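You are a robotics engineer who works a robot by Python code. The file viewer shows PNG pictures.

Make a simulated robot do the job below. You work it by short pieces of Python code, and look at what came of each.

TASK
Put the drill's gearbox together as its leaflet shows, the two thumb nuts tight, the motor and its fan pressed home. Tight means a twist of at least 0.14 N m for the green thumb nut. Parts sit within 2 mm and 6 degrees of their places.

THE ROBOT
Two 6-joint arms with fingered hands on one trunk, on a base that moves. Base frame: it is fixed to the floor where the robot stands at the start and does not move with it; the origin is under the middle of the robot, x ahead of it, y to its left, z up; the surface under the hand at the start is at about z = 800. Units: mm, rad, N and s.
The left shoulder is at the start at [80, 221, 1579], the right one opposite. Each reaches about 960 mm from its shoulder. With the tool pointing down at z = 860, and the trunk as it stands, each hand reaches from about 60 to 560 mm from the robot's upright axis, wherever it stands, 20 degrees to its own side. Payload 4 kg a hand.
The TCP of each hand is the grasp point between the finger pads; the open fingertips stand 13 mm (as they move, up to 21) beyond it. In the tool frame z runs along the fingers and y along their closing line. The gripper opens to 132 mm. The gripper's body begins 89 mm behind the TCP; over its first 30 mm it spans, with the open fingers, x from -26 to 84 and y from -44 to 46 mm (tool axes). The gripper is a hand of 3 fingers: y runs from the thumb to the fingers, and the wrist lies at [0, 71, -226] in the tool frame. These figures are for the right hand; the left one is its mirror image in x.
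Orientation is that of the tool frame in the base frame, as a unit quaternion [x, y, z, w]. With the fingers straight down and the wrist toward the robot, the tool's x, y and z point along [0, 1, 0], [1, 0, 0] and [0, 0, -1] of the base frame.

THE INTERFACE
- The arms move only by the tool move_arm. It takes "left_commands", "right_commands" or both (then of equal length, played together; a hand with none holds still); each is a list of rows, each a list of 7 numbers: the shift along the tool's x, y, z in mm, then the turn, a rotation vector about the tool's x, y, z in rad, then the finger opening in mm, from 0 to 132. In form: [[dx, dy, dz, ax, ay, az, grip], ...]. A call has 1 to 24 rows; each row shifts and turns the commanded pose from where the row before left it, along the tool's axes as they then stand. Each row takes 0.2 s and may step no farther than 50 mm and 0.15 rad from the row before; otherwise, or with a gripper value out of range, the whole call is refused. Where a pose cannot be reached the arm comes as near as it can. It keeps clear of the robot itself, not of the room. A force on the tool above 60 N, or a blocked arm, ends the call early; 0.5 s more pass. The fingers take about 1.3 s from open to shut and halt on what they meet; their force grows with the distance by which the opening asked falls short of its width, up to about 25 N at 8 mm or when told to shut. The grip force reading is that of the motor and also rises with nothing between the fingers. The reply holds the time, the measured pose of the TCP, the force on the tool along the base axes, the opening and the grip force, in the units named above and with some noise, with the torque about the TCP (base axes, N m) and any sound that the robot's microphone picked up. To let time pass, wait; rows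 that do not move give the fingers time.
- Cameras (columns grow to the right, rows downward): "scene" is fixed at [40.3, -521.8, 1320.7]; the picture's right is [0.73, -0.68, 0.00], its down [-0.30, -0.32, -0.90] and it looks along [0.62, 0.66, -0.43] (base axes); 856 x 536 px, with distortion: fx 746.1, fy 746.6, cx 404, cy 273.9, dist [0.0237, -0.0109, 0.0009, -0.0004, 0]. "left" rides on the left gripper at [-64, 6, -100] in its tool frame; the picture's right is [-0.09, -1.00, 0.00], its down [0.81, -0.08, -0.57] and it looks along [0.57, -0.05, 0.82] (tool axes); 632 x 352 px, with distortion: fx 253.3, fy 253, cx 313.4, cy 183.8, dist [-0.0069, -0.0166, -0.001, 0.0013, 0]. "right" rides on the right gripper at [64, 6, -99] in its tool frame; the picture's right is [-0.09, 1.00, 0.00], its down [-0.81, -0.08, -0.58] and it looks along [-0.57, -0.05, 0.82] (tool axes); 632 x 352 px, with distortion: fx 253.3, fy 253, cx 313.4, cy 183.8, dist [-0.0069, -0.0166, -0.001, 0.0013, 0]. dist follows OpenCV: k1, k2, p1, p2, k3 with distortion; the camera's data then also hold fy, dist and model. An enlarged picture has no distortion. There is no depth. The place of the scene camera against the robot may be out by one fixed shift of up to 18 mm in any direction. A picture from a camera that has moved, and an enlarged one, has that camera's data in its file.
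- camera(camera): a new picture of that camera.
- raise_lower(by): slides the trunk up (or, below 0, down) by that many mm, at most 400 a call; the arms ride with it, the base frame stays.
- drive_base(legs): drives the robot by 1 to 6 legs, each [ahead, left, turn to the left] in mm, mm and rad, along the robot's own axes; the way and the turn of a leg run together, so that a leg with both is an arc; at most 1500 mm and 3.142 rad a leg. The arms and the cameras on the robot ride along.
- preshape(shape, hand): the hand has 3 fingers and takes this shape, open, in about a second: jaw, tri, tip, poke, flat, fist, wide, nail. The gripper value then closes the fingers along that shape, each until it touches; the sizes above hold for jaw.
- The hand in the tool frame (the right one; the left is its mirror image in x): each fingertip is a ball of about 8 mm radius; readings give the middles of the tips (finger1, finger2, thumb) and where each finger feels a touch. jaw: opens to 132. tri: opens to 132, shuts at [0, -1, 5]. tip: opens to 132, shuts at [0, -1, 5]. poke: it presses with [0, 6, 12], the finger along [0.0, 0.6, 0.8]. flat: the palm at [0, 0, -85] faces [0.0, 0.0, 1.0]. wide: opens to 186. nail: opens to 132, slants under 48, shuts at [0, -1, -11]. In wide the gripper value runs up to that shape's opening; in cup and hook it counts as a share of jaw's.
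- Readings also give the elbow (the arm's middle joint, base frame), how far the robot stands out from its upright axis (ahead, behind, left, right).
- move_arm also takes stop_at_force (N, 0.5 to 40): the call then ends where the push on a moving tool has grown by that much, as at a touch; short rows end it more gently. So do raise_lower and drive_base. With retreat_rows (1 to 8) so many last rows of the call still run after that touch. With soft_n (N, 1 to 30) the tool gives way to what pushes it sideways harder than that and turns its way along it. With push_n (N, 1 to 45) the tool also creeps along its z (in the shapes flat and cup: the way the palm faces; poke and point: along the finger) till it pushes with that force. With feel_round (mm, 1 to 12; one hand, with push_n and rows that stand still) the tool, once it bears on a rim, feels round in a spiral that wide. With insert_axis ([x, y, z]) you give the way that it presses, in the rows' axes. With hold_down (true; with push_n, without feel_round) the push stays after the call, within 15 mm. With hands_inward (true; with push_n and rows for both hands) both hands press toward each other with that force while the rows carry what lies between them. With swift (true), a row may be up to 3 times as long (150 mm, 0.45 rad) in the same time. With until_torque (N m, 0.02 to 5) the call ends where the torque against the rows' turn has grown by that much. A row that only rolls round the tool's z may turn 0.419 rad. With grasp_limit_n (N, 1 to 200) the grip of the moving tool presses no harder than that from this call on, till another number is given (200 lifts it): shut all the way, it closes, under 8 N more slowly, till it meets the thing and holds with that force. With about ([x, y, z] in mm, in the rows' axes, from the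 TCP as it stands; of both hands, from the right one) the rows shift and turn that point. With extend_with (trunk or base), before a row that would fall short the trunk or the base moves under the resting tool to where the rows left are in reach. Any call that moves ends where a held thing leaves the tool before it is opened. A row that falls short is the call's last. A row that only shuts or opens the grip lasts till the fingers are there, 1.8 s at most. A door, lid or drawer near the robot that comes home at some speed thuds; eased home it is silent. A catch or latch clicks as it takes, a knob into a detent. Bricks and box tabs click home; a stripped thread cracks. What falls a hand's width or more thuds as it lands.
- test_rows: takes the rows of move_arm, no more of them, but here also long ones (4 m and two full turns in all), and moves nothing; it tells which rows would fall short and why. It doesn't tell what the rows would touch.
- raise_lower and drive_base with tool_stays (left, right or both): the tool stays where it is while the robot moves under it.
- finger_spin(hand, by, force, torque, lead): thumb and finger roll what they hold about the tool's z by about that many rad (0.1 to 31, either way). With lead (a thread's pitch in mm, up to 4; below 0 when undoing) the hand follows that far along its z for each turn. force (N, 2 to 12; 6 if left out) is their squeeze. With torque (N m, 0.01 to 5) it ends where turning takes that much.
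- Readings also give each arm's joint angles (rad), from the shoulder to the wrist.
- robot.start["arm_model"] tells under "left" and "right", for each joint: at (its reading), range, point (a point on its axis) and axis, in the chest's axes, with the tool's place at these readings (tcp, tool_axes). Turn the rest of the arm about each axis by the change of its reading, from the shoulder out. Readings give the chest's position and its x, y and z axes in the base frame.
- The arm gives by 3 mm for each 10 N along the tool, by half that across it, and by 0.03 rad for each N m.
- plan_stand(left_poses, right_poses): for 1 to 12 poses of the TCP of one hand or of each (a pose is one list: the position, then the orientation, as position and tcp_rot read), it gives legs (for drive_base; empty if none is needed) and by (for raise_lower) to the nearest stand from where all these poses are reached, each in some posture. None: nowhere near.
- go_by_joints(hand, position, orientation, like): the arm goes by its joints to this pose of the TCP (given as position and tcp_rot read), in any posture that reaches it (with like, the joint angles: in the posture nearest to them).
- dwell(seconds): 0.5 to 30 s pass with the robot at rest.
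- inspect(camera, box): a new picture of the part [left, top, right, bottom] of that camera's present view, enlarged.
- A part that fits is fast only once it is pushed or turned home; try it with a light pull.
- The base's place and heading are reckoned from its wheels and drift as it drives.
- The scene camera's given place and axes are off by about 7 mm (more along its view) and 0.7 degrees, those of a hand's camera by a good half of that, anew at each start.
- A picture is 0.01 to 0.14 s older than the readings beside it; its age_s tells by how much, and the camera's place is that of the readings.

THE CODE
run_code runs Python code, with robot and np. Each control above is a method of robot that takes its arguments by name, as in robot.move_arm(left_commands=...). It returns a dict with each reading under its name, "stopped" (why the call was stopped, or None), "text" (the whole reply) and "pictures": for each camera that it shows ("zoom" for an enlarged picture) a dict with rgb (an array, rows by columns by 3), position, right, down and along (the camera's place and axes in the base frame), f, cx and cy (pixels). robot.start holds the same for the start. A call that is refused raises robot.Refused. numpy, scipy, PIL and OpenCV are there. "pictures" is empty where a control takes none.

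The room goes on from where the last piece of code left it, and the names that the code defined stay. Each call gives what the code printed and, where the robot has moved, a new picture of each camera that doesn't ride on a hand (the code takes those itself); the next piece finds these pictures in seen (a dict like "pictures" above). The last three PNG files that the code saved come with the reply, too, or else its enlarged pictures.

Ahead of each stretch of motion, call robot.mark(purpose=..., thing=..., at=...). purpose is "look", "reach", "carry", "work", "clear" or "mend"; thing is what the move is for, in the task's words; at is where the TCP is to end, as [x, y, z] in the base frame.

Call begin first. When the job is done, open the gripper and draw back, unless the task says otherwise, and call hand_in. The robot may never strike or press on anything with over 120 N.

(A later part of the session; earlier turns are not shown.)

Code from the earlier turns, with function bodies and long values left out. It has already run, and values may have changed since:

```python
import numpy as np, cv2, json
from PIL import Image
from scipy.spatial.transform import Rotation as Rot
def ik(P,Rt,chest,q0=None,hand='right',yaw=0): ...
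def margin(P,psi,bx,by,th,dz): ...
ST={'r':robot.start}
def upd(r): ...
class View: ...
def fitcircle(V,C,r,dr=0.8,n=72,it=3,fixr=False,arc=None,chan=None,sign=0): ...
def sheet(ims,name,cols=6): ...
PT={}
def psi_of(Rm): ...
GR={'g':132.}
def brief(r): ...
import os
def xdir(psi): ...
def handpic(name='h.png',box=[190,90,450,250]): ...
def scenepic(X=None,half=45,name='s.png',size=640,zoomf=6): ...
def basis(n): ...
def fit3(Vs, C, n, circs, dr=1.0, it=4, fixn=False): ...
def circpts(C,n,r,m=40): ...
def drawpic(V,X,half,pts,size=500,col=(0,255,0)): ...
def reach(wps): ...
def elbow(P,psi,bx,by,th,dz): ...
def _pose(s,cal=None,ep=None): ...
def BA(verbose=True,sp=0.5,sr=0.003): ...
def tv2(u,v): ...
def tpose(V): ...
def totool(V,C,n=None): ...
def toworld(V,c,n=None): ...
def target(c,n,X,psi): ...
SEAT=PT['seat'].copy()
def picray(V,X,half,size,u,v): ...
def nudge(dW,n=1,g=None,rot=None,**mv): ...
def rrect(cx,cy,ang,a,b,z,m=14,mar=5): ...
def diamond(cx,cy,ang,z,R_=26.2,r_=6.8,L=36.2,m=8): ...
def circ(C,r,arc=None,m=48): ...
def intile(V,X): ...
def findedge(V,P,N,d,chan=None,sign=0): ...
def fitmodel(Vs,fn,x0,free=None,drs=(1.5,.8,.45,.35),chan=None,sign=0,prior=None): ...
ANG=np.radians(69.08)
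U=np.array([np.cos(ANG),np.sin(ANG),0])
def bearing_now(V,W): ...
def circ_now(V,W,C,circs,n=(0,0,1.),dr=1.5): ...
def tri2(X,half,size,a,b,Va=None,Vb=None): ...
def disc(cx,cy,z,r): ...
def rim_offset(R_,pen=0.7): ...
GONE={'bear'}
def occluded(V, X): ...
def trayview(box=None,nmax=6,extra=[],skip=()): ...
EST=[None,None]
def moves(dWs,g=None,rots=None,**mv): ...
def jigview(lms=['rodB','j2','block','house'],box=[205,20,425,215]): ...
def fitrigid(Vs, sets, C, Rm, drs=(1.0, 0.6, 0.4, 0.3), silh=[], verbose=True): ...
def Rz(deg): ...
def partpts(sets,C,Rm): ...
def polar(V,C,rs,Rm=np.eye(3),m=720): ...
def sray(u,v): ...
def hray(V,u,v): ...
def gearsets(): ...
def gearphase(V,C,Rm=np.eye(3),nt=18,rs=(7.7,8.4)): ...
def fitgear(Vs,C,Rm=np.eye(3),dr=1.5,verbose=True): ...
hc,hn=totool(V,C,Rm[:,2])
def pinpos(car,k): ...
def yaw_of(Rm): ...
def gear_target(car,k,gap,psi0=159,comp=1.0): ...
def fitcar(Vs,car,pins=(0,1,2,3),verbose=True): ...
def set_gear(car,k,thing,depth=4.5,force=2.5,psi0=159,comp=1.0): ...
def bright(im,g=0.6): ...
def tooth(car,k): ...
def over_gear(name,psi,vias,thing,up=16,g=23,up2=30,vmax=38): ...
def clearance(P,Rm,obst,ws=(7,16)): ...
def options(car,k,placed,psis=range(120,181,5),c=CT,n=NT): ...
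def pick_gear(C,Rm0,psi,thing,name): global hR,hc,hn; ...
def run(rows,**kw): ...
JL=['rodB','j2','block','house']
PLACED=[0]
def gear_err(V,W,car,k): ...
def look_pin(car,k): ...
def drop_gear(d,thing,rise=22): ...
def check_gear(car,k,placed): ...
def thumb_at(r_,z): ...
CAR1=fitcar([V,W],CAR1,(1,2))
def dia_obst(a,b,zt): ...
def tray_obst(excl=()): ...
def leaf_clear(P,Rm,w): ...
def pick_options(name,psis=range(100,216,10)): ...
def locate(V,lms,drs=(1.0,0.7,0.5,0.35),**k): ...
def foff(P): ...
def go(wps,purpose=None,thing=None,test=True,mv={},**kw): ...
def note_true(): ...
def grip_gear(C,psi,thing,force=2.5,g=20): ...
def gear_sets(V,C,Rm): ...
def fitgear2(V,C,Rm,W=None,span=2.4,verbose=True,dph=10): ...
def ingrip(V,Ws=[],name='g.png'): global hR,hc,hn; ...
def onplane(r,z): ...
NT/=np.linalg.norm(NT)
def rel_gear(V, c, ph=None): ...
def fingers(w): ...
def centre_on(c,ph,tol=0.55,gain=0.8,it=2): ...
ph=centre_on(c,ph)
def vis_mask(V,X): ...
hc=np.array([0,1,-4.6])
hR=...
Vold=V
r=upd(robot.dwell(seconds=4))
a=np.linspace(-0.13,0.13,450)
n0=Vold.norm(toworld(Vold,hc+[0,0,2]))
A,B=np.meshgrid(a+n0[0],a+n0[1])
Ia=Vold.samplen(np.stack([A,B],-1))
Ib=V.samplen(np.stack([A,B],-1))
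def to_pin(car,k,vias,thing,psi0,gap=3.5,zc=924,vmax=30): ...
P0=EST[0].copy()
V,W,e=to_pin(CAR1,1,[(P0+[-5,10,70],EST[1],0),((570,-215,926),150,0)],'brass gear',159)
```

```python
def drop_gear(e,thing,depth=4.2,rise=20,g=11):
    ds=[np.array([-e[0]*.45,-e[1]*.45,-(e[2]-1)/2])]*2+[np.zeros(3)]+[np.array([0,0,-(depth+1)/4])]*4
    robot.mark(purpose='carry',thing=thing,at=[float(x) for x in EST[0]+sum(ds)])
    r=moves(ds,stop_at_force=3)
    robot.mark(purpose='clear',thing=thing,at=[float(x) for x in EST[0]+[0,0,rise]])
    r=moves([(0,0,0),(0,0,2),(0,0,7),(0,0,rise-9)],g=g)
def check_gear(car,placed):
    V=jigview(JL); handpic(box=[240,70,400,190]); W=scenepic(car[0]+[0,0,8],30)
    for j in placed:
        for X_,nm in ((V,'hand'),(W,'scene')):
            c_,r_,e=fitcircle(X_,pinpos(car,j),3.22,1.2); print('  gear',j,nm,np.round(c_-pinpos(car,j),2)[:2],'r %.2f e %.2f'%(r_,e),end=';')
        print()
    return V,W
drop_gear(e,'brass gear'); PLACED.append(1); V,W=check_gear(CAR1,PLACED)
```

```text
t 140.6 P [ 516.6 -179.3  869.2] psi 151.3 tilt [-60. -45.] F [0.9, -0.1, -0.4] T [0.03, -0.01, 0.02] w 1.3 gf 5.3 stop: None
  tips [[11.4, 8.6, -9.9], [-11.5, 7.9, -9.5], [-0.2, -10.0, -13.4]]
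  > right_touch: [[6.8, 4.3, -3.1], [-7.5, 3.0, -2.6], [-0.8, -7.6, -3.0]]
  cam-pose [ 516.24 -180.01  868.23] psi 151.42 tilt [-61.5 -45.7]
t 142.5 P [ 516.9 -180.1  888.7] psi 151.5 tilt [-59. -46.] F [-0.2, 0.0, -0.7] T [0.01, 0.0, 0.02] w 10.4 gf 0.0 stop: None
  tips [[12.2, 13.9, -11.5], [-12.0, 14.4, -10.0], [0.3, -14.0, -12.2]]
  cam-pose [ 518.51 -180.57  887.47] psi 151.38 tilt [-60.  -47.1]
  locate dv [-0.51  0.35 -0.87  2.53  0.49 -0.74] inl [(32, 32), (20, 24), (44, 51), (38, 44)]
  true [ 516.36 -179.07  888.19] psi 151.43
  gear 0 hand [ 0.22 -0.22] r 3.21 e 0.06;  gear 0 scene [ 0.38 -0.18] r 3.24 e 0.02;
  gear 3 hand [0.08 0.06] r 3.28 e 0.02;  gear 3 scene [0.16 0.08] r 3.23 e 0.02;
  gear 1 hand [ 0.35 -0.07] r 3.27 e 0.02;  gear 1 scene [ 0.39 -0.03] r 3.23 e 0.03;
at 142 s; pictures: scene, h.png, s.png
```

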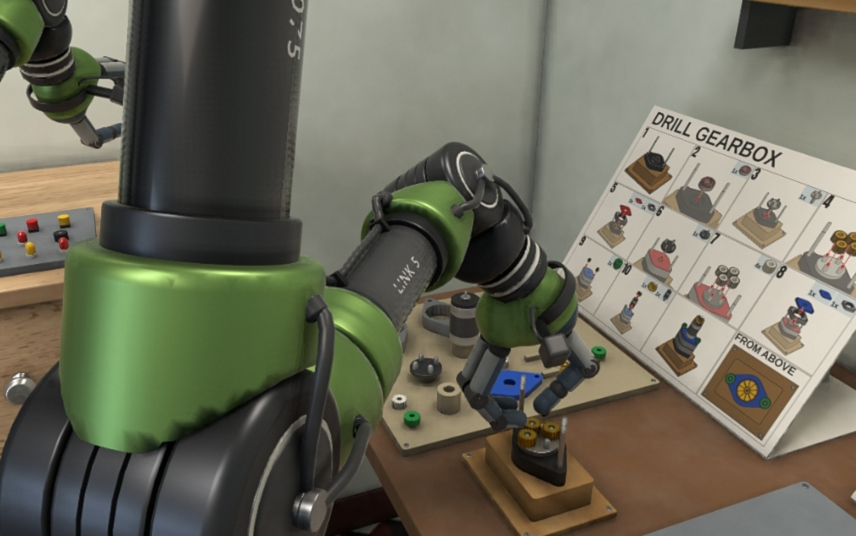

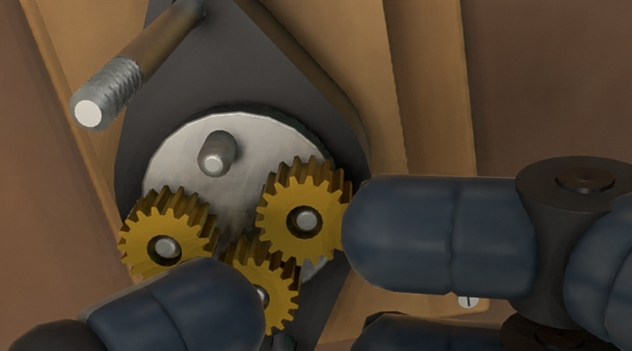

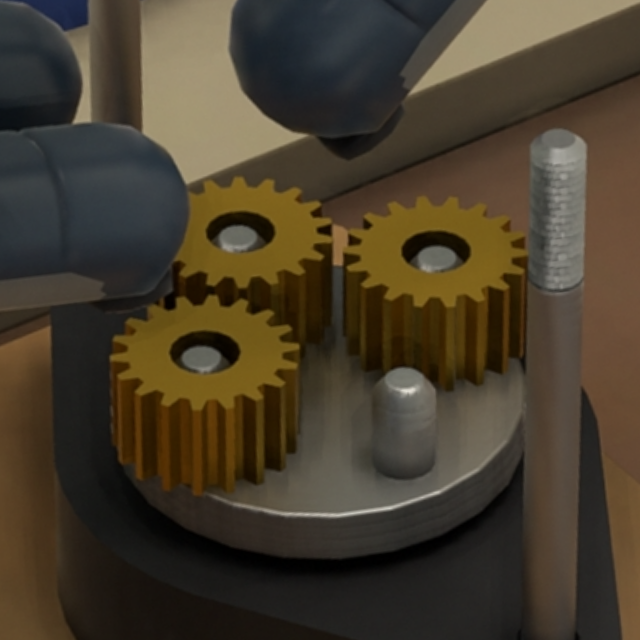

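```python
CAR1=(CAR1[0]+[0.25,-0.08,0],CAR1[1]); CT=np.array([-0.3,1.0,-5.1])
def pick_options(name,psis=range(100,216,10),w=15,dz=-116):
    out=[]
    for psi in psis:
        Pg,Rg=target(CT,NT,PT[name],psi); ch=np.array([96.5,-61.6,1579.5+dz])+Rot.from_euler('z',0.44).apply([5.2,1.7,0])
        q,e,mg=margin(Pg,psi,96.5,-61.6,0.44,dz); q,e,mg=ik(Pg,Rg,ch,q,yaw=0.44)
        out.append((psi,round(float(clearance(Pg,Rg,tray_obst([name]),(2,w))),1),round(float(leaf_clear(Pg,Rg,w)),1),round(float(mg if e<1 else -e),2)))
    return out
print(pick_options('b1',range(150,206,5)))
for psi in (175,180,185,190,195):
    Pg,Rg=target(CT,NT,PT['b1'],psi); print(psi,reach([((700,-50,930),170),(Pg+[0,0,50],Rg),(Pg-[3,0,2],Rg)])[:230])
```

```text
[(150, 3.7, 9.7, -12.01), (155, 4.5, 9.2, -8.22), (160, 3.6, 9.1, -4.58), (165, 3.5, 9.3, -1.13), (170, 3.0, 9.8, 0.35), (175, 2.8, 10.7, 0.44), (180, 2.9, 11.9, 0.5), (185, 3.4, 13.4, 0.54), (190, 4.2, 15.3, 0.5), (195, 5.5, 17.4, 0.32), (200, 7.0, 19.8, 0.13), (205, 8.6, 22.4, -4.72)]
175 every row is in reach
180 every row is in reach
185 every row is in reach
190 every row is in reach
195 every row is in reach
at 142 s; pictures: scene
```

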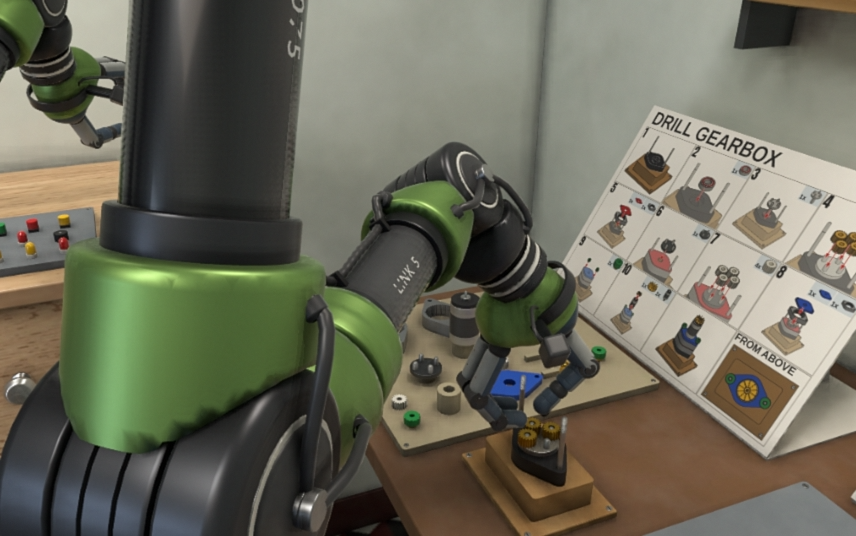

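```python
def over_gear(name,psi,vias,thing,up=11,g=15,up2=30,vmax=38):
    Pg,Rg=target(CT,NT,PT[name],psi)
    r=go(vias+[(Pg+[0,0,up+up2],Rg,g),(Pg+[0,0,up],Rg,g)],'reach',thing,vmax=vmax,round_=22)
    V=trayview([272,115,362,190],skip=[name]); handpic()
    C=fitcircle(V,PT[name],3.22,2.4)[0]; ph=gearphase(V,C)[0]; C,Rm=fitgear2(V,C,Rz(ph),span=0.6,dph=4); print('  moved by',C-PT[name],'in tool',totool(V,C))
    return V,yaw_of(Rm)
V,ph=over_gear('b1',190,[((517,-179,925),153,15),((690,-70,930),172,15)],'brass gear')
```

```text
t 146.3 P [831.9  62.6 825.2] psi -170.1 tilt [  9. -57.] F [-0.3, 0.4, 0.1] T [0.0, 0.02, -0.01] w 14.1 gf 0.0 stop: None
  tips [[12.3, 15.2, -11.4], [-12.1, 16.1, -10.0], [-1.1, -16.0, -11.6]]
  cam-pose [831.65  61.89 824.62] psi -170.14 tilt [  8.7 -59.6]
  lm ['redA', 'w2']
  locate dv [-0.45 -1.11  0.45 -1.47  0.14 -0.08] inl [(32, 32), (20, 20)]
  true [833.21  62.13 824.88] psi -170.19
  fit [304.1  246.22 819.11] axis [  -5.   -5. 1000.] yaw 9.0 inl 115 / 118
  moved by [0.18 0.13 0.03] in tool [-0.84 -1.2   5.86]
at 146 s; pictures: scene, h.png
```

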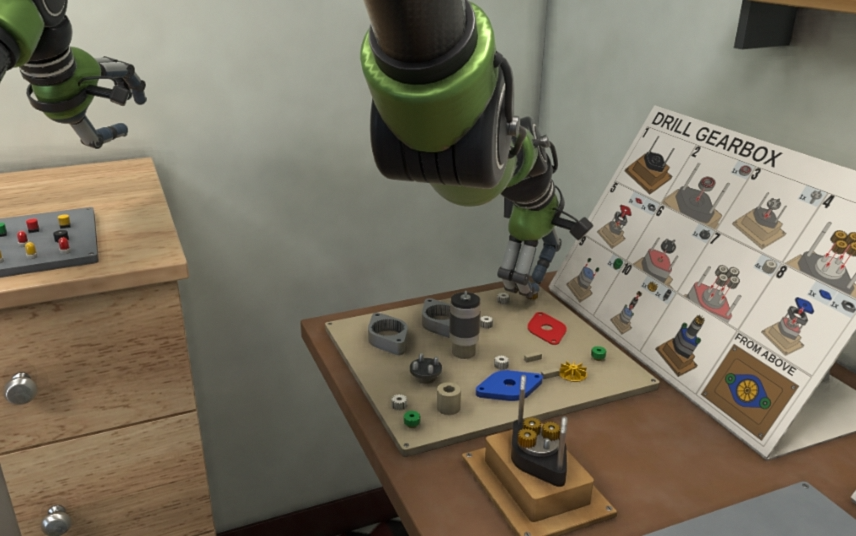

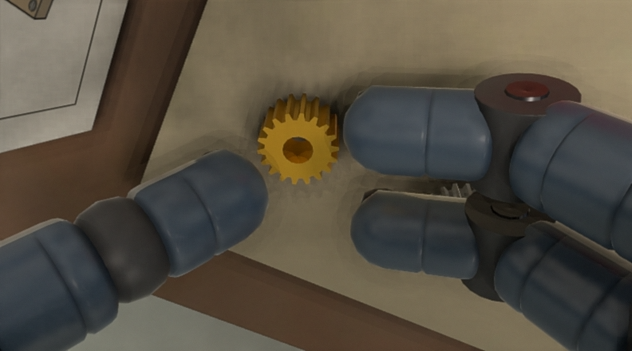

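```python
def down_on_gear(name,ph,thing):
    c=PT[name]; Pt,Rt=EST; d=c-(Pt+Rt@CT); d*=[0.8,0.8,0.97]
    robot.mark(purpose='reach',thing=thing,at=[float(x) for x in Pt+d])
    moves([d*[.45,.45,.25],d*[.45,.45,.33],d*[.1,.1,.27],d*[0,0,.15]])
    V=View('right').grab([272,135,362,195]); ph=rel_gear(V,c,ph)
    return centre_on(c,ph,tol=0.65,it=2)
def close_lift(name,ph,thing):
    global hc,hn,hR
    r=run([[0,0,0,0,0,0,0]],grasp_limit_n=5); GONE.add(name)
    robot.mark(purpose='carry',thing=thing,at=[float(x) for x in EST[0]+[0,0,14]])
    r=moves([(0,0,1.5),(0,0,2.5),(0,0,4),(0,0,6)])
    V=View('right').grab([272,135,362,195]); hc=np.array([-0.4,0.3,-4.5]); hR=Rot.from_rotvec([-0.05,0,0]).as_matrix()@EST[1].T@Rz(ph)
    ingrip(V); return V
ph=down_on_gear('b1',ph,'brass gear')
dt=EST[1].T@(PT['b1']-EST[0])-CT
if np.abs(dt[[0,2]]).max()<0.8: V=close_lift('b1',ph,'brass gear')
```

```text
t 147.3 P [834.1  64.7 814.1] psi -170.1 tilt [  8. -59.] F [-0.5, -0.1, 1.5] T [0.03, -0.01, -0.01] w 14.1 gf 0.1 stop: None
  tips [[12.3, 15.2, -11.4], [-12.1, 16.1, -10.0], [-1.1, -16.0, -11.6]]
  cam-pose [833.57  63.21 813.93] psi -170.22 tilt [  8.8 -57.8]
  gear in tool [ 0.7   1.09 -5.05] tilt [ 1. -3.] true [835.66  64.01 814.1 ]
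t 147.9 P [833.2  63.6 814. ] psi -170.1 tilt [  8. -59.] F [-0.6, 1.1, 0.7] T [-0.01, 0.03, 0.03] w 14.1 gf 0.0 stop: None
  tips [[12.3, 15.2, -11.4], [-12.1, 16.1, -10.0], [-1.1, -16.0, -11.6]]
  cam-pose [833.58  64.01 813.3 ] psi -170.16 tilt [  9.9 -58.7]
  gear in tool [ 0.14  0.81 -5.16] tilt [ 0. -5.] true [835.49  63.41 813.98]
t 149.1 P [831.8  63.2 814.4] psi -170.1 tilt [  8. -59.] F [1.6, -0.8, 2.2] T [0.01, 0.01, 0.02] w 2.1 gf 3.7 stop: None
  tips [[12.1, 11.0, -10.6], [-12.2, 7.8, -11.4], [0.2, -9.2, -11.7]]
  > right_mean force: [-0.16, 0.04, 1.1]
  > right_touch: [[6.7, 5.3, -3.0], [-7.1, 1.5, -2.9], [0.0, -7.3, -3.9]]
  cam-pose [833.13  62.63 814.74] psi -170.14 tilt [  9.1 -58.4]
t 150.4 P [833.   65.3 829.9] psi -170.1 tilt [ 11. -59.] F [-0.2, 0.6, -1.4] T [-0.02, -0.02, 0.0] w 2.2 gf 4.0 stop: None
  tips [[11.9, 10.0, -10.2], [-12.2, 7.8, -11.4], [0.2, -9.2, -11.7]]
  > right_touch: [[7.7, 4.7, -2.3], [-6.6, 3.2, -3.2], [-0.5, -7.5, -2.9]]
  cam-pose [833.3   63.67 828.57] psi -170.18 tilt [  9.5 -57.6]
  fit [301.14 246.42 832.97] axis [ 42.  -6. 999.] yaw 13.6 inl 59 / 79
  in hand [-0.03  1.42 -4.49] [  14.  -98. -995.]
at 150 s; pictures: scene, g.png
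```

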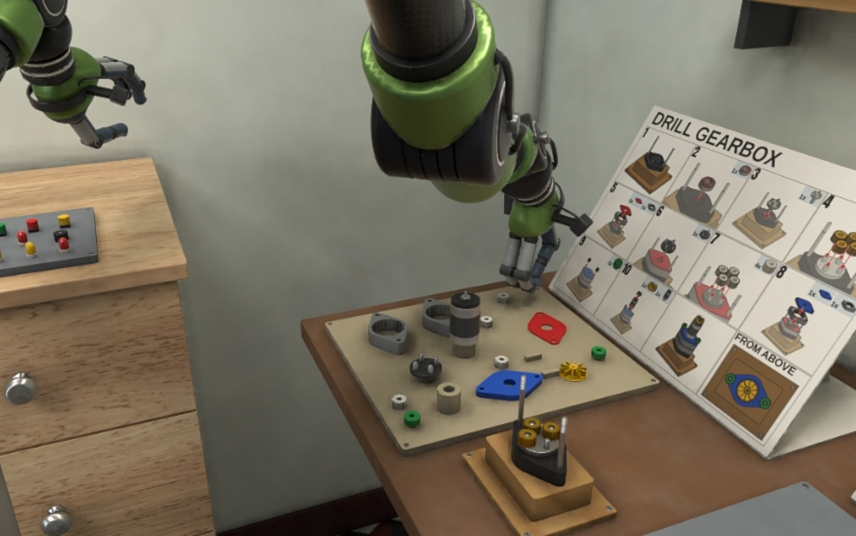

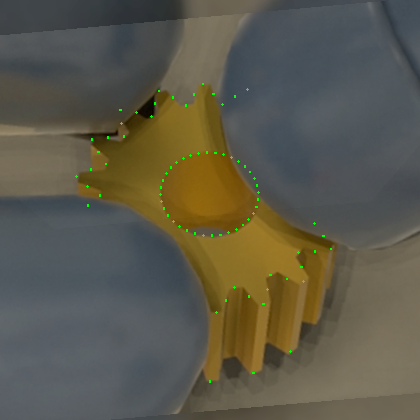

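```python
def relax():
    global hn,hR
    n2=0.4*hn+0.6*np.array([0.02,-0.062,-1]); n2/=np.linalg.norm(n2); ax=np.cross(hn,n2); hR=Rot.from_rotvec(ax).as_matrix()@hR; hn=hR[:,2]
relax(); P0=EST[0].copy()
V,W,e=to_pin(CAR1,2,[(P0+[-12,-6,55],EST[1],0),((690,-75,924),168,0),((585,-195,926),150,0)],'brass gear',145,vmax=34)
```

```text
psi 151.49815224562983 [(151, 5.25, 7.0)]
t 154.8 P [ 533.  -198.4  877.8] psi 151.9 tilt [-53. -60.] F [-0.1, -0.2, -0.1] T [0.02, -0.01, -0.05] w 1.8 gf 5.0 stop: None
  tips [[11.6, 10.2, -10.3], [-12.1, 8.6, -11.0], [0.2, -9.2, -11.7]]
  > right_touch: [[6.4, 5.4, -3.1], [-6.6, 2.8, -3.4], [-0.4, -7.2, -1.6]]
  cam-pose [ 534.69 -199.43  876.88] psi 151.78 tilt [-55.3 -59.9]
  locate dv [-1.92  1.26 -0.62  2.58  0.54 -1.06] inl [(30, 30), (18, 24), (43, 47), (31, 35)]
  true [ 532.36 -197.84  877.95] psi 151.85
  fit [  0.6  -13.61 881.68] axis [ 69. -19. 997.] yaw -22.3 inl 53 / 81
  in hand [-0.41  1.39 -3.86] [   3. -148. -989.]
  bottom vs pin [ 4.94 -0.87  3.55] phase err 2.5
at 155 s; pictures: scene, s.png, g.png
```

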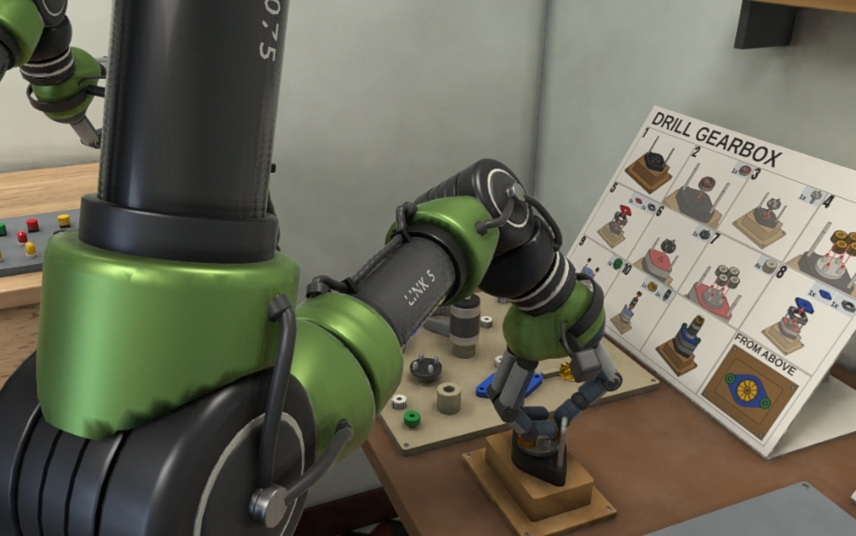

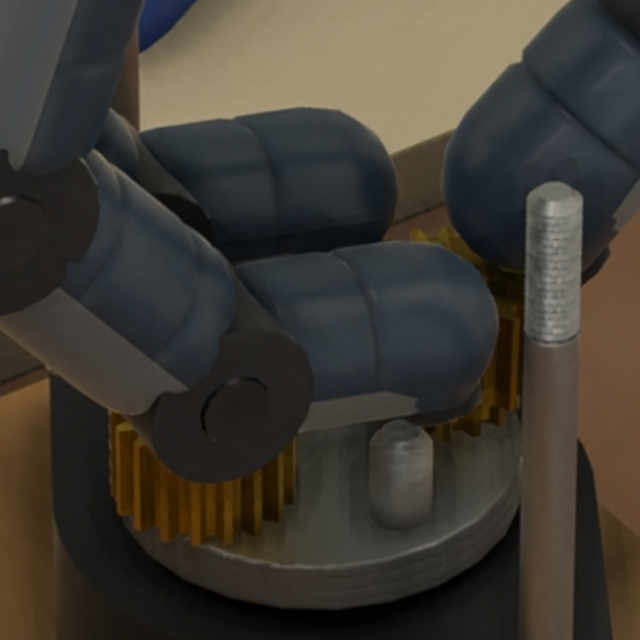

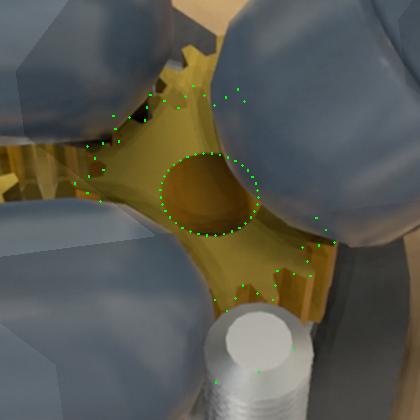

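```python
def centre_pin(e,car,k,thing,gap=1.6):
    d=np.array([-e[0]*0.9,-e[1]*0.9,-(e[2]-gap)]); robot.mark(purpose='carry',thing=thing,at=[float(x) for x in EST[0]+d])
    moves([d*0.5,d*0.5]); V=jigview(JL); return V,gear_err(V,None,car,k)
def drop_gear(e,thing,depth=4.0,rise=20,g=11):
    top=[np.array([-e[0]*.42,-e[1]*.42,-max(e[2]-0.8,0)/2])]*2; rest=min(e[2],0.8)+depth
    ds=top+[np.array([0,0,-rest/4])]*4
    robot.mark(purpose='carry',thing=thing,at=[float(x) for x in EST[0]+sum(ds)])
    r=moves(ds,stop_at_force=3)
    robot.mark(purpose='clear',thing=thing,at=[float(x) for x in EST[0]+[0,0,rise]])
    r=moves([(0,0,0),(0,0,2),(0,0,7),(0,0,rise-9)],g=g)
V,e=centre_pin(e,CAR1,2,'brass gear')
if np.hypot(e[0],e[1])<1.8 and ST['r']['right_width']>0.3:
    drop_gear(e,'brass gear'); PLACED.append(2); V,W=check_gear(CAR1,PLACED)
```

```text
t 155.5 P [ 528.4 -196.5  877.3] psi 151.8 tilt [-50. -60.] F [-0.2, 0.1, 1.0] T [0.01, 0.0, -0.02] w 1.8 gf 4.7 stop: None
  tips [[11.6, 10.2, -10.3], [-12.1, 8.6, -11.0], [0.2, -9.2, -11.7]]
  > right_touch: [[7.6, 4.5, -2.9], [-7.1, 2.9, -3.4], [0.1, -6.5, -2.1]]
  cam-pose [ 528.93 -197.25  876.3 ] psi 151.86 tilt [-54.  -59.1]
  locate dv [-1.97 -0.29 -1.09  1.63  0.15 -0.27] inl [(29, 29), (17, 24), (47, 55), (33, 34)]
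  true [ 527.67 -196.22  876.59] psi 151.90
  fit [ -4.26 -12.22 880.81] axis [ 55.   1. 998.] yaw -22.9 inl 58 / 82
  in hand [-0.13  1.39 -4.34] [  -9. -127. -992.]
  bottom vs pin [0.22 0.33 2.67] phase err 1.9
t 157.0 P [ 527.8 -196.3  870.3] psi 151.8 tilt [-50. -60.] F [0.0, 0.0, -0.9] T [0.01, -0.01, 0.0] w 1.8 gf 4.7 stop: None
  tips [[11.5, 11.0, -10.1], [-12.1, 8.6, -9.1], [-0.4, -8.5, -13.9]]
  > right_touch: [[6.5, 5.7, -2.9], [-7.0, 4.1, -3.4], [-0.4, -5.6, -3.4]]
  cam-pose [ 528.77 -197.12  868.12] psi 151.86 tilt [-52.8 -60.7]
t 159.0 P [ 527.3 -197.9  889.2] psi 151.8 tilt [-50. -60.] F [0.4, 0.7, -1.1] T [-0.02, 0.0, 0.02] w 11.2 gf 0.0 stop: None
  tips [[11.7, 14.2, -10.0], [-12.2, 12.8, -10.8], [0.0, -14.1, -12.4]]
  cam-pose [ 528.42 -197.5   888.95] psi 151.81 tilt [-53.3 -61.7]
  locate dv [-0.29  0.96 -0.56  1.47  0.51 -0.46] inl [(31, 32), (17, 24), (45, 49), (40, 44)]
  true [ 527.17 -196.44  889.5 ] psi 151.87
  gear 0 hand [0.38 0.  ] r 3.25 e 0.02;  gear 0 scene [-0.02  0.15] r 3.39 e 0.21;
  gear 3 hand [0.51 0.48] r 3.26 e 0.01;  gear 3 scene [0.71 0.42] r 3.12 e 0.08;
  gear 1 hand [ 0.2  -1.15] r 2.83 e 0.16;  gear 1 scene [ 0.6  -0.22] r 3.22 e 0.03;
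  gear 2 hand [ 0.39 -0.3 ] r 3.27 e 0.02;  gear 2 scene [ 0.43 -0.32] r 3.25 e 0.02;
at 159 s; pictures: scene, g.png, h.png, s.png
```

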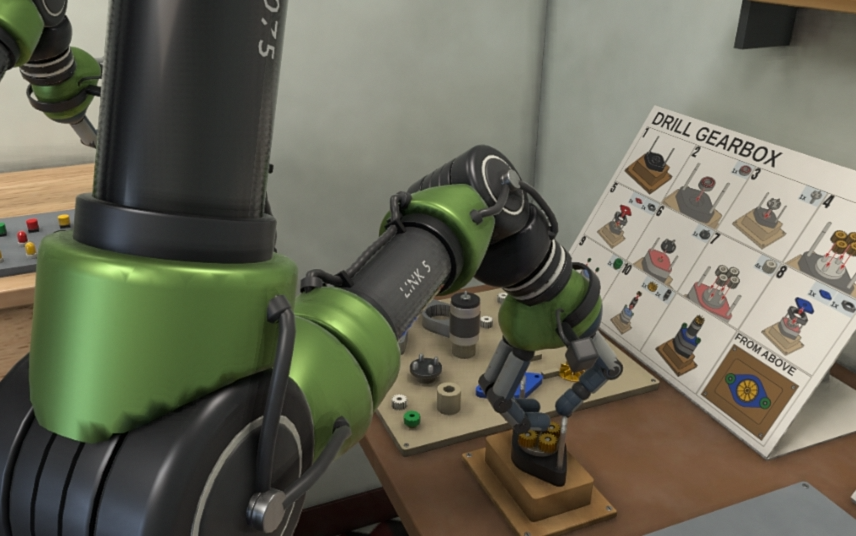

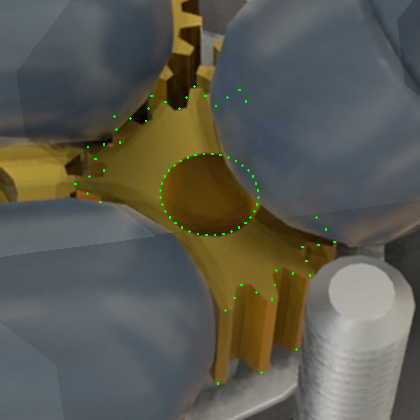

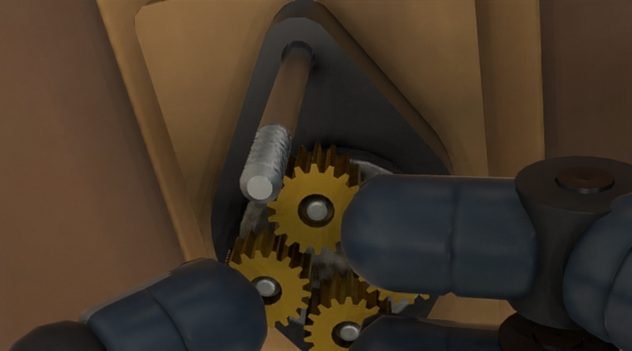

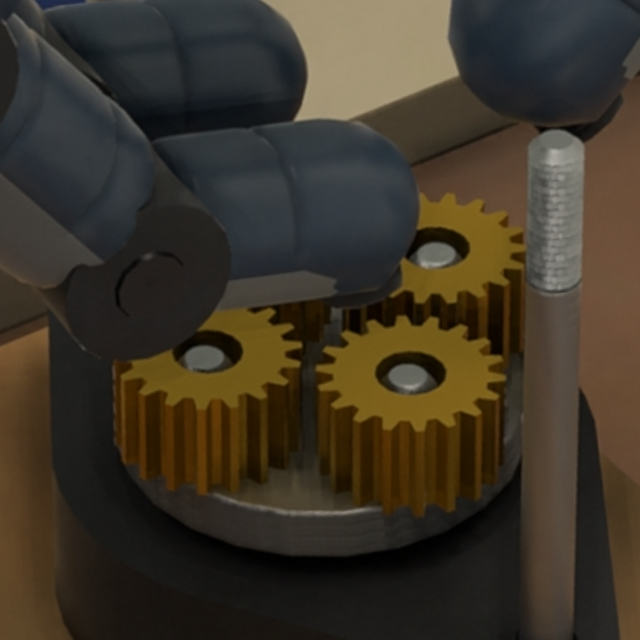

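```python
CAR1=(np.r_[SEAT[:2]+[-0.05,0.17],858.2],70.9)
def foff(P): return np.array([0.004*(P[0]-535)+0.011*(P[1]+185),-0.001*(P[0]-535),-0.002*(P[1]+185)])
RN=np.array([0,0.016,-1.]); RN/=np.linalg.norm(RN); RC=np.array([-0.4,1.6,-0.9])
def dia_pose(a,b):
    d=PT[a]-PT[b]; return (PT[a]+PT[b])/2,np.degrees(np.arctan2(d[1],d[0]))
C1,a1=dia_pose('r1A','r1B'); Pg,Rg=target(RC,RN,C1,a1+90); print(C1,a1,Pg)
r=go([((527,-196,926),153,30),((575,0,922),160,45),(Pg+[0,0,62],Rg,46)],'reach','ring gear',vmax=38,round_=24)
r=upd(robot.preshape(shape='jaw',hand='right')); GR['g']=132
r=go([(Pg+[0,0,45],Rg,66),(Pg+[0,0,20],Rg,60)],'reach','ring gear',vmax=9,nmin=6,round_=5,mv=dict(grasp_limit_n=12))
V=trayview([255,60,385,235],skip=['r1A','r1B']); handpic(box=[190,60,450,240])
```

```text
[602.87 117.82 827.04] 71.21576342966358 [604.24 116.93 826.11]
t 162.0 P [602.4 117.6 888.3] psi 161.0 tilt [ 4. 18.] F [0.5, -1.1, 0.7] T [0.01, -0.01, 0.0] w 44.5 gf 0.1 stop: None
  tips [[12.1, 31.2, -11.2], [-12.2, 29.5, -9.6], [-0.6, -31.9, -11.5]]
  cam-pose [602.08 116.22 886.7 ] psi 160.97 tilt [ 1.8 15.8]
t 164.7 P [603.8 116.5 848.3] psi 161.0 tilt [ 7. 17.] F [0.0, 0.9, 0.2] T [0.01, 0.0, -0.02] w 56.3 gf 0.1 stop: None
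  tips [[12.0, 36.1, 5.7], [-12.2, 36.3, 5.8], [0.3, -36.9, 4.7]]
  cam-pose [604.35 116.77 847.14] psi 160.99 tilt [ 6.2 17. ]
  lm ['r2B', 'w2', 's2', 'w1']
  locate dv [-0.1  -0.9  -2.19 -0.43  0.56  0.65] inl [(32, 32), (30, 32), (21, 32), (24, 32)]
  true [605.2  117.31 846.91] psi 161.06
at 165 s; pictures: scene, h.png
```

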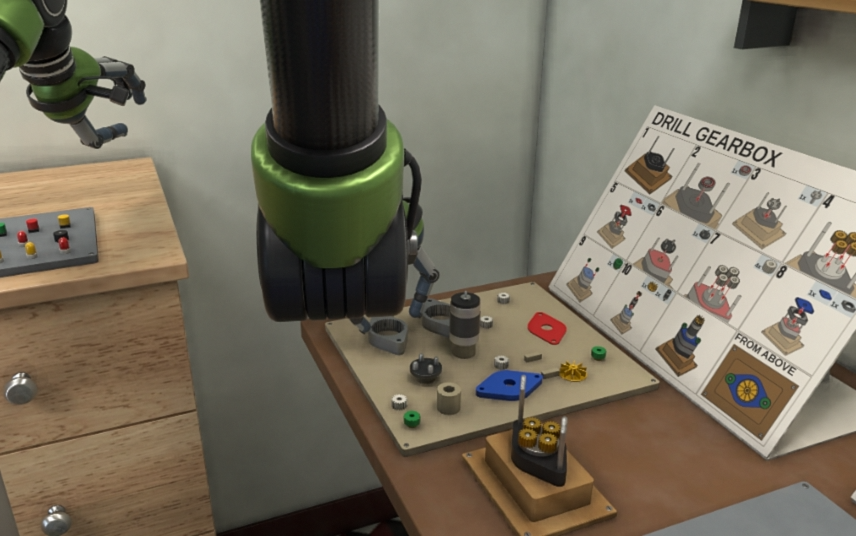

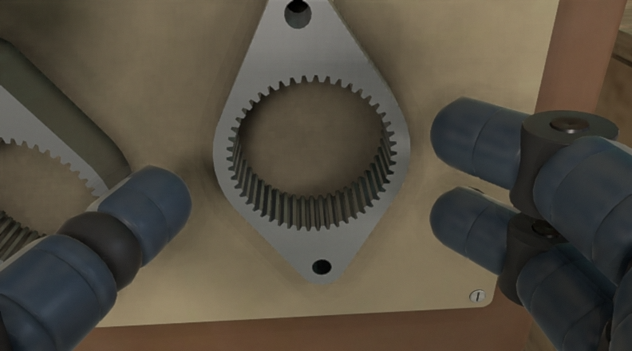

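```python
def dia_sets(centre_r=None,hole=3.0):
    s=[diamond(0,0,0,0,25.95,6.85,36.0,m=10)+(None,0),circ((36,0,0),hole,m=24)+(None,0),circ((-36,0,0),hole,m=24)+(None,0)]
    if centre_r: s.append(circ((0,0,0),centre_r,m=32)+(None,0))
    return s
def masked(V,sets,C,Rm):
    out=[]
    for P,N,a,b in sets:
        m=vis_mask(V,C+P@Rm.T)
        if m.any(): out.append((P[m],N[m],a,b))
    return out
def fitpart(Vs,sets,C,Rm,span=2.0,dyaw=2.0,verbose=True,drs=(.6,.45,.35,.3)):
    V=Vs[0]; best=(-1,); g=np.arange(-span,span+.01,0.3); sh=np.array([(a,b,0) for a in g for b in g]); S_=masked(V,sets,C,Rm)
    for ph in np.arange(-dyaw,dyaw+.01,0.5):
        R2=Rm@Rz(ph); P=np.concatenate([s[0] for s in S_])@R2.T+C; N=np.concatenate([s[1] for s in S_])@R2.T
        X=P[None]+sh[:,None,:]; d=np.linalg.norm(np.sqrt(V.sample(X+0.25*N)+4)-np.sqrt(V.sample(X-0.25*N)+4),axis=-1); sc_=np.minimum(d,2).mean(1)
        if sc_.max()>best[0]: best=(sc_.max(),sh[sc_.argmax()],R2)
    return fitrigid(Vs,S_,C+best[1],best[2],drs=drs,verbose=verbose)
RING=dia_sets()
C,Rm=fitpart([V],RING,C1,Rz(a1)); print(C-C1)
Pg,Rg=target(RC,RN,np.r_[C[:2],827.04],yaw_of(Rm)+90)
r=go([(Pg+[0,0,8],Rg,58),(Pg,Rg,58)],'reach','ring gear',vmax=7,round_=3)
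r=run([[0,0,0,0,0,0,0]],grasp_limit_n=12); GONE|={'r1A','r1B'}
robot.mark(purpose='carry',thing='ring gear',at=[float(x) for x in EST[0]+[0,0,22]])
r=moves([(0,0,4),(0,0,8),(0,0,10)])
def inhand(V,sets,Ws=[],name='g.png',half=50,**k):
    global hc,hn,hR
    Pt,Rt=tpose(V); C,Rm=fitpart([V]+Ws,sets,Pt+Rt@hc,Rt@hR,**k)
    hc,hR=Rt.T@(C-Pt),Rt.T@Rm; hn=hR[:,2]; print('  in hand',hc,np.round(hn*1000))
    if name: sheet([drawpic(X_,C,half,partpts(sets,C,Rm),560) for X_ in [V]+Ws],name)
    return C,Rm
hc=RC.copy(); hR=Rg.T@Rz(yaw_of(Rm)); V=View('right').grab([255,70,385,245]); C,Rm=inhand(V,RING)
```

```text
fit [ 72.4  300.72 827.13] axis [   2.   -1. 1000.] yaw 71.3 inl 110 / 128
[ 0.03 -0.11  0.09]
t 166.1 P [601.3 116.7 826.6] psi 161.6 tilt [ 4. 18.] F [-0.3, 0.0, -0.5] T [0.02, 0.03, 0.02] w 58.5 gf 0.1 stop: None
  tips [[12.0, 36.6, 4.9], [-12.2, 36.3, 5.8], [-0.3, -38.9, 4.4]]
  cam-pose [602.19 115.89 825.57] psi 161.45 tilt [ 3.3 16.9]
t 167.4 P [601.5 116.9 826.3] psi 161.6 tilt [ 4. 18.] F [0.6, 0.5, 0.1] T [-0.04, 0.01, -0.01] w 45.4 gf 12.0 stop: None
  tips [[11.7, 31.5, 5.2], [-12.2, 30.0, 5.2], [0.2, -31.1, 4.0]]
  > right_mean force: [0.11, -0.23, 0.18]
  > right_touch: [[9.6, 24.8, 4.6], [-8.7, 25.3, 5.2], [0.9, -24.9, 4.6]]
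  cam-pose [602.37 116.02 825.29] psi 161.44 tilt [ 3.7 17.2]
t 168.5 P [599.7 117.7 846.9] psi 161.6 tilt [ 4. 18.] F [-0.1, -0.2, -1.2] T [0.0, 0.0, 0.0] w 45.1 gf 12.7 stop: None
  tips [[11.7, 31.5, 5.2], [-12.2, 30.0, 5.2], [0.2, -31.1, 4.0]]
  > right_touch: [[10.3, 24.8, 5.8], [-9.3, 24.7, 6.1], [0.1, -25.0, 3.9]]
  cam-pose [600.67 117.04 846.34] psi 161.44 tilt [ 2.9 17.1]
  fit [ 68.46 300.17 847.64] axis [  -4.    3. 1000.] yaw 70.9 inl 110 / 128
  in hand [ 0.44  1.69 -1.27] [    2.    22. -1000.]
at 168 s; pictures: scene, g.png
```

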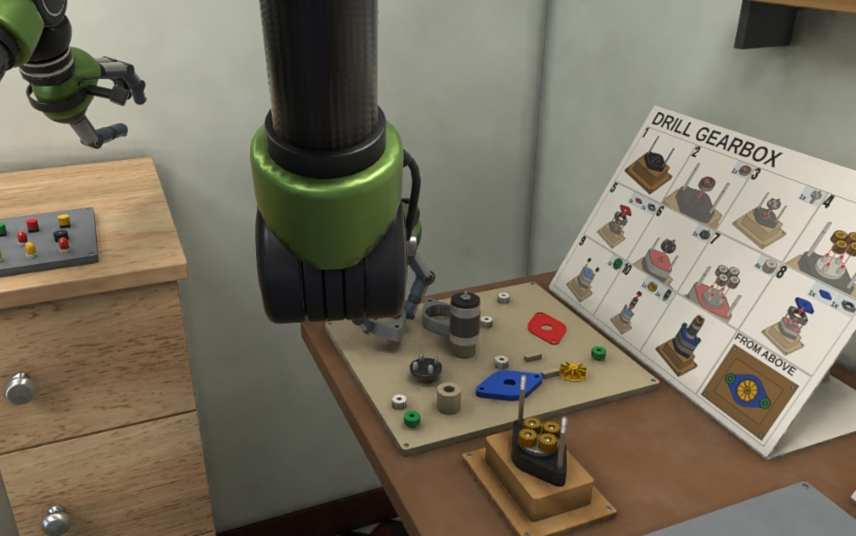

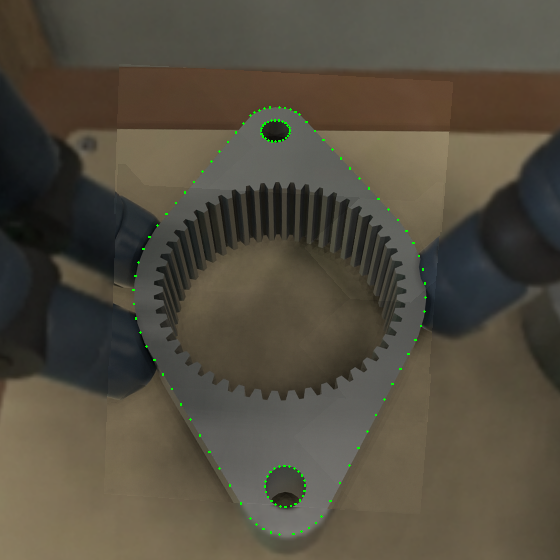

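```python
def part_target(X,yaw):
    Rg=Rz(yaw)@hR.T; return np.array(X,float)-Rg@hc,Rg
AX=np.degrees(ANG); ROD=908.25
Pg,Rg=part_target(np.r_[CAR1[0][:2],ROD+18+4],AX); P0=EST[0].copy()
r=go([(P0+[-3,-10,60],EST[1],0),((550,-60,948),Rg,0),(Pg+[0,0,18],Rg,0),(Pg,Rg,0)],'carry','ring gear',vmax=32,round_=18)
V=jigview(['j2','j5','block','house'],[215,0,420,245]); W=View('scene'); W.grab3(np.r_[SEAT[:2],915],50,dz=20)
C,Rm=inhand(V,RING,[W],half=55)
def holes_err(C,Rm,h):
    print('  holes vs rods',[np.round(C+Rm@[s*36,0,-h]-np.r_[(SEAT+s*36*U)[:2],ROD],2) for s in (1,-1)])
holes_err(C,Rm,18)
```

```text
t 172.1 P [ 535.9 -184.1  925.5] psi 159.8 tilt [13. 24.] F [0.0, -0.3, -2.4] T [0.0, -0.03, -0.01] w 45.4 gf 11.1 stop: None
  tips [[13.1, 30.3, 5.4], [-12.2, 30.0, 5.2], [0.2, -31.1, 4.0]]
  > right_touch: [[10.8, 25.1, 5.2], [-9.4, 25.3, 4.9], [1.4, -24.7, 3.8]]
  cam-pose [ 536.39 -183.77  924.2 ] psi 159.72 tilt [ 9.8 21.6]
  locate dv [-1.17  1.51 -1.23  1.07  0.95 -0.76] inl [(15, 24), (0, 0), (43, 70), (42, 56)]
  true [ 535.5  -182.85  925.47] psi 159.83
  fit [  3.33   0.1  926.62] axis [  -4.   -5. 1000.] yaw 69.2 inl 230 / 256
  in hand [ 0.63  1.58 -1.11] [    3.    26. -1000.]
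  holes vs rods [array([3.36, 0.2 , 0.59]), array([3.44, 0.17, 0.15])]
at 172 s; pictures: scene, g.png
```

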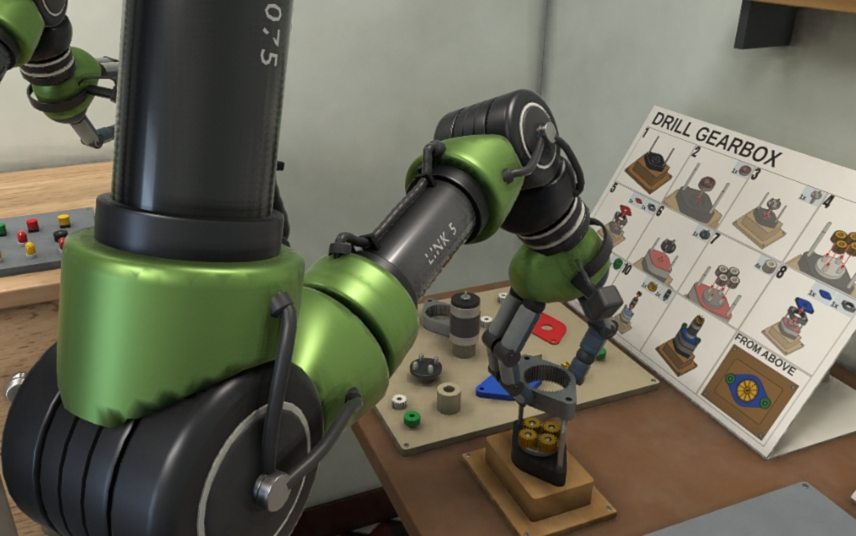

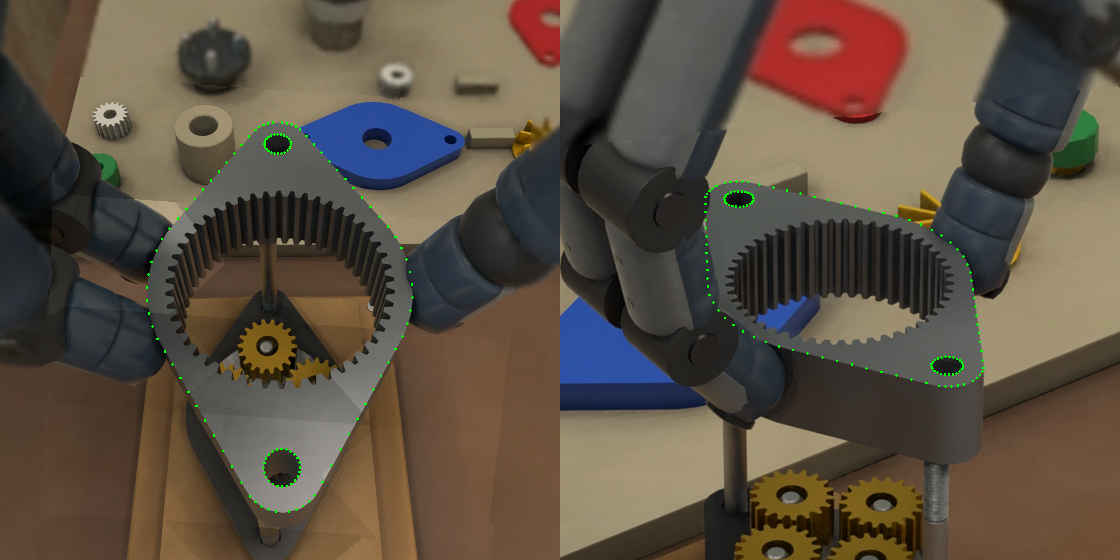

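```python
robot.mark(purpose='carry',thing='ring gear',at=[532.2,-182.9,926.])
r=moves([(-1.5,-0.05,0.6),(-1.6,-0.05,0.1)])
def look_part(sets,h,zc,lms=['j2','j5','block','house']):
    V=jigview(lms,[215,0,420,245]); W=View('scene'); W.grab3(np.r_[SEAT[:2],zc],50,dz=12)
    C,Rm=inhand(V,sets,[W],half=55); holes_err(C,Rm,h); return V,W,C,Rm
V,W,C,Rm=look_part(RING,18,920)
```

```text
t 172.8 P [ 533.  -183.7  926.6] psi 159.8 tilt [12. 21.] F [-0.3, -0.3, -0.6] T [0.04, -0.02, -0.02] w 45.4 gf 11.9 stop: None
  tips [[13.1, 30.3, 5.4], [-12.2, 30.0, 5.2], [0.2, -31.1, 4.0]]
  > right_touch: [[11.0, 24.5, 5.1], [-8.9, 24.9, 5.2], [0.6, -25.2, 3.4]]
  cam-pose [ 533.12 -185.02  928.23] psi 159.74 tilt [11.2 20.1]
  locate dv [-1.73  0.81 -0.74  0.56  0.69  2.68] inl [(16, 24), (0, 0), (52, 68), (45, 54)]
  true [ 533.49 -182.67  926.55] psi 159.80
  fit [  1.33   0.32 927.67] axis [  -2.   -6. 1000.] yaw 69.1 inl 226 / 256
  in hand [ 0.58  1.58 -1.09] [    1.    23. -1000.]
  holes vs rods [array([1.34, 0.44, 1.65]), array([1.39, 0.42, 1.19])]
at 173 s; pictures: scene, g.png
```

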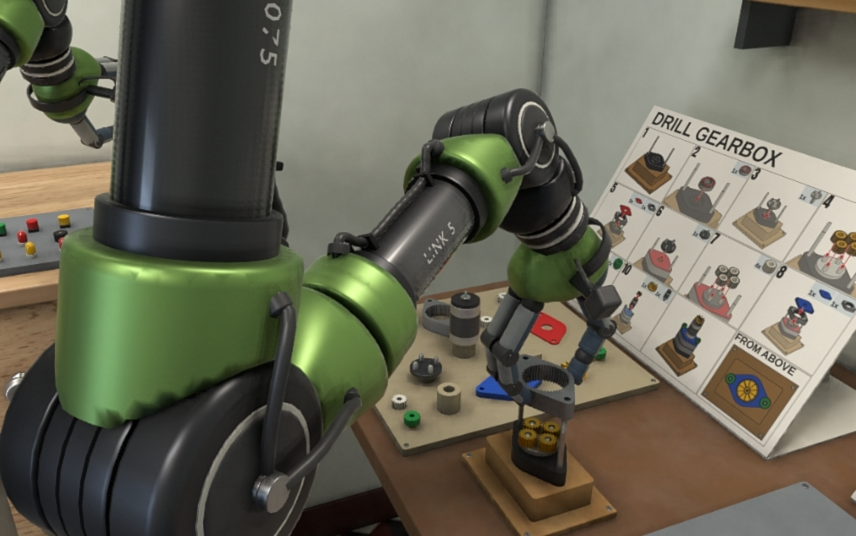

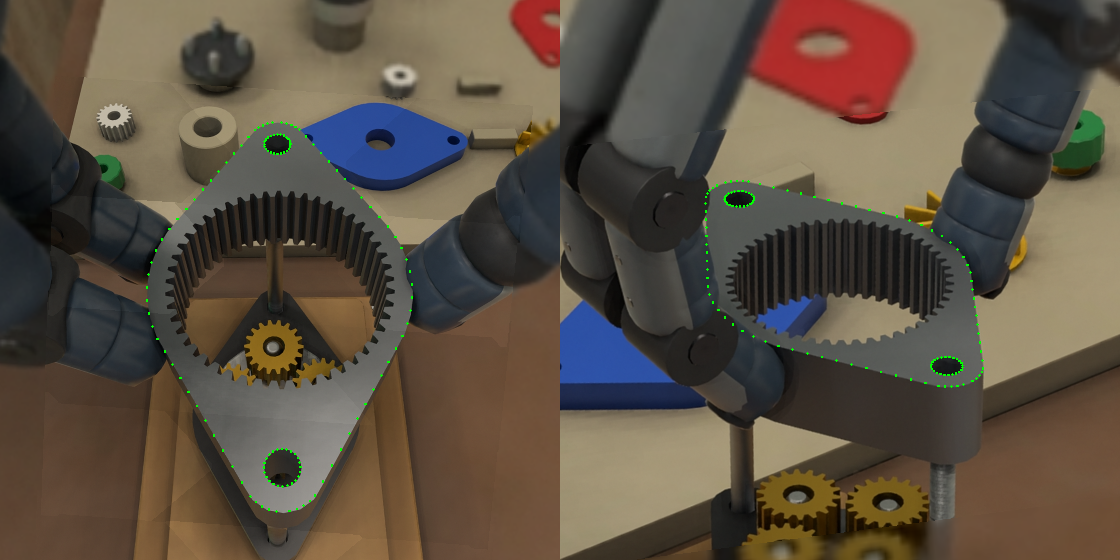

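```python
robot.mark(purpose='carry',thing='ring gear',at=[532.2,-183,888.])
r=moves([(-0.8,-0.2,-0.2),(-0.55,-0.15,-0.6),(0,0,-1.2),(0,0,-1.5),(0,0,-2),(0,0,-3)]+[(0,0,-4.5)]*6+[(0,0,-2.5)],stop_at_force=5)
V,W,C,Rm=look_part(RING,18,885,['rodB','j2','block','house'])
```

```text
t 175.8 P [ 532.6 -184.   890.2] psi 159.8 tilt [12. 21.] F [0.1, 1.6, -1.1] T [-0.01, -0.02, 0.0] w 45.1 gf 12.2 stop: None
  tips [[13.1, 30.3, 5.4], [-12.2, 30.0, 5.2], [0.2, -31.1, 4.0]]
  > right_touch: [[9.7, 25.3, 4.9], [-8.9, 24.3, 5.3], [0.3, -25.2, 4.3]]
  cam-pose [ 533.17 -183.46  890.13] psi 159.68 tilt [12.2 22.2]
  locate dv [ 0.42 -0.25 -2.75  1.12 -0.46 -0.19] inl [(32, 32), (16, 24), (46, 54), (39, 50)]
  true [ 531.98 -183.47  890.02] psi 159.80
  fit [ -0.25  -0.7  891.07] axis [  -4.  -11. 1000.] yaw 69.0 inl 203 / 256
  in hand [ 0.81  1.57 -1.01] [    9.    23. -1000.]
  holes vs rods [array([ -0.14,  -0.52, -34.75]), array([ -0.23,  -0.48, -35.61])]
at 176 s; pictures: scene, g.png
```

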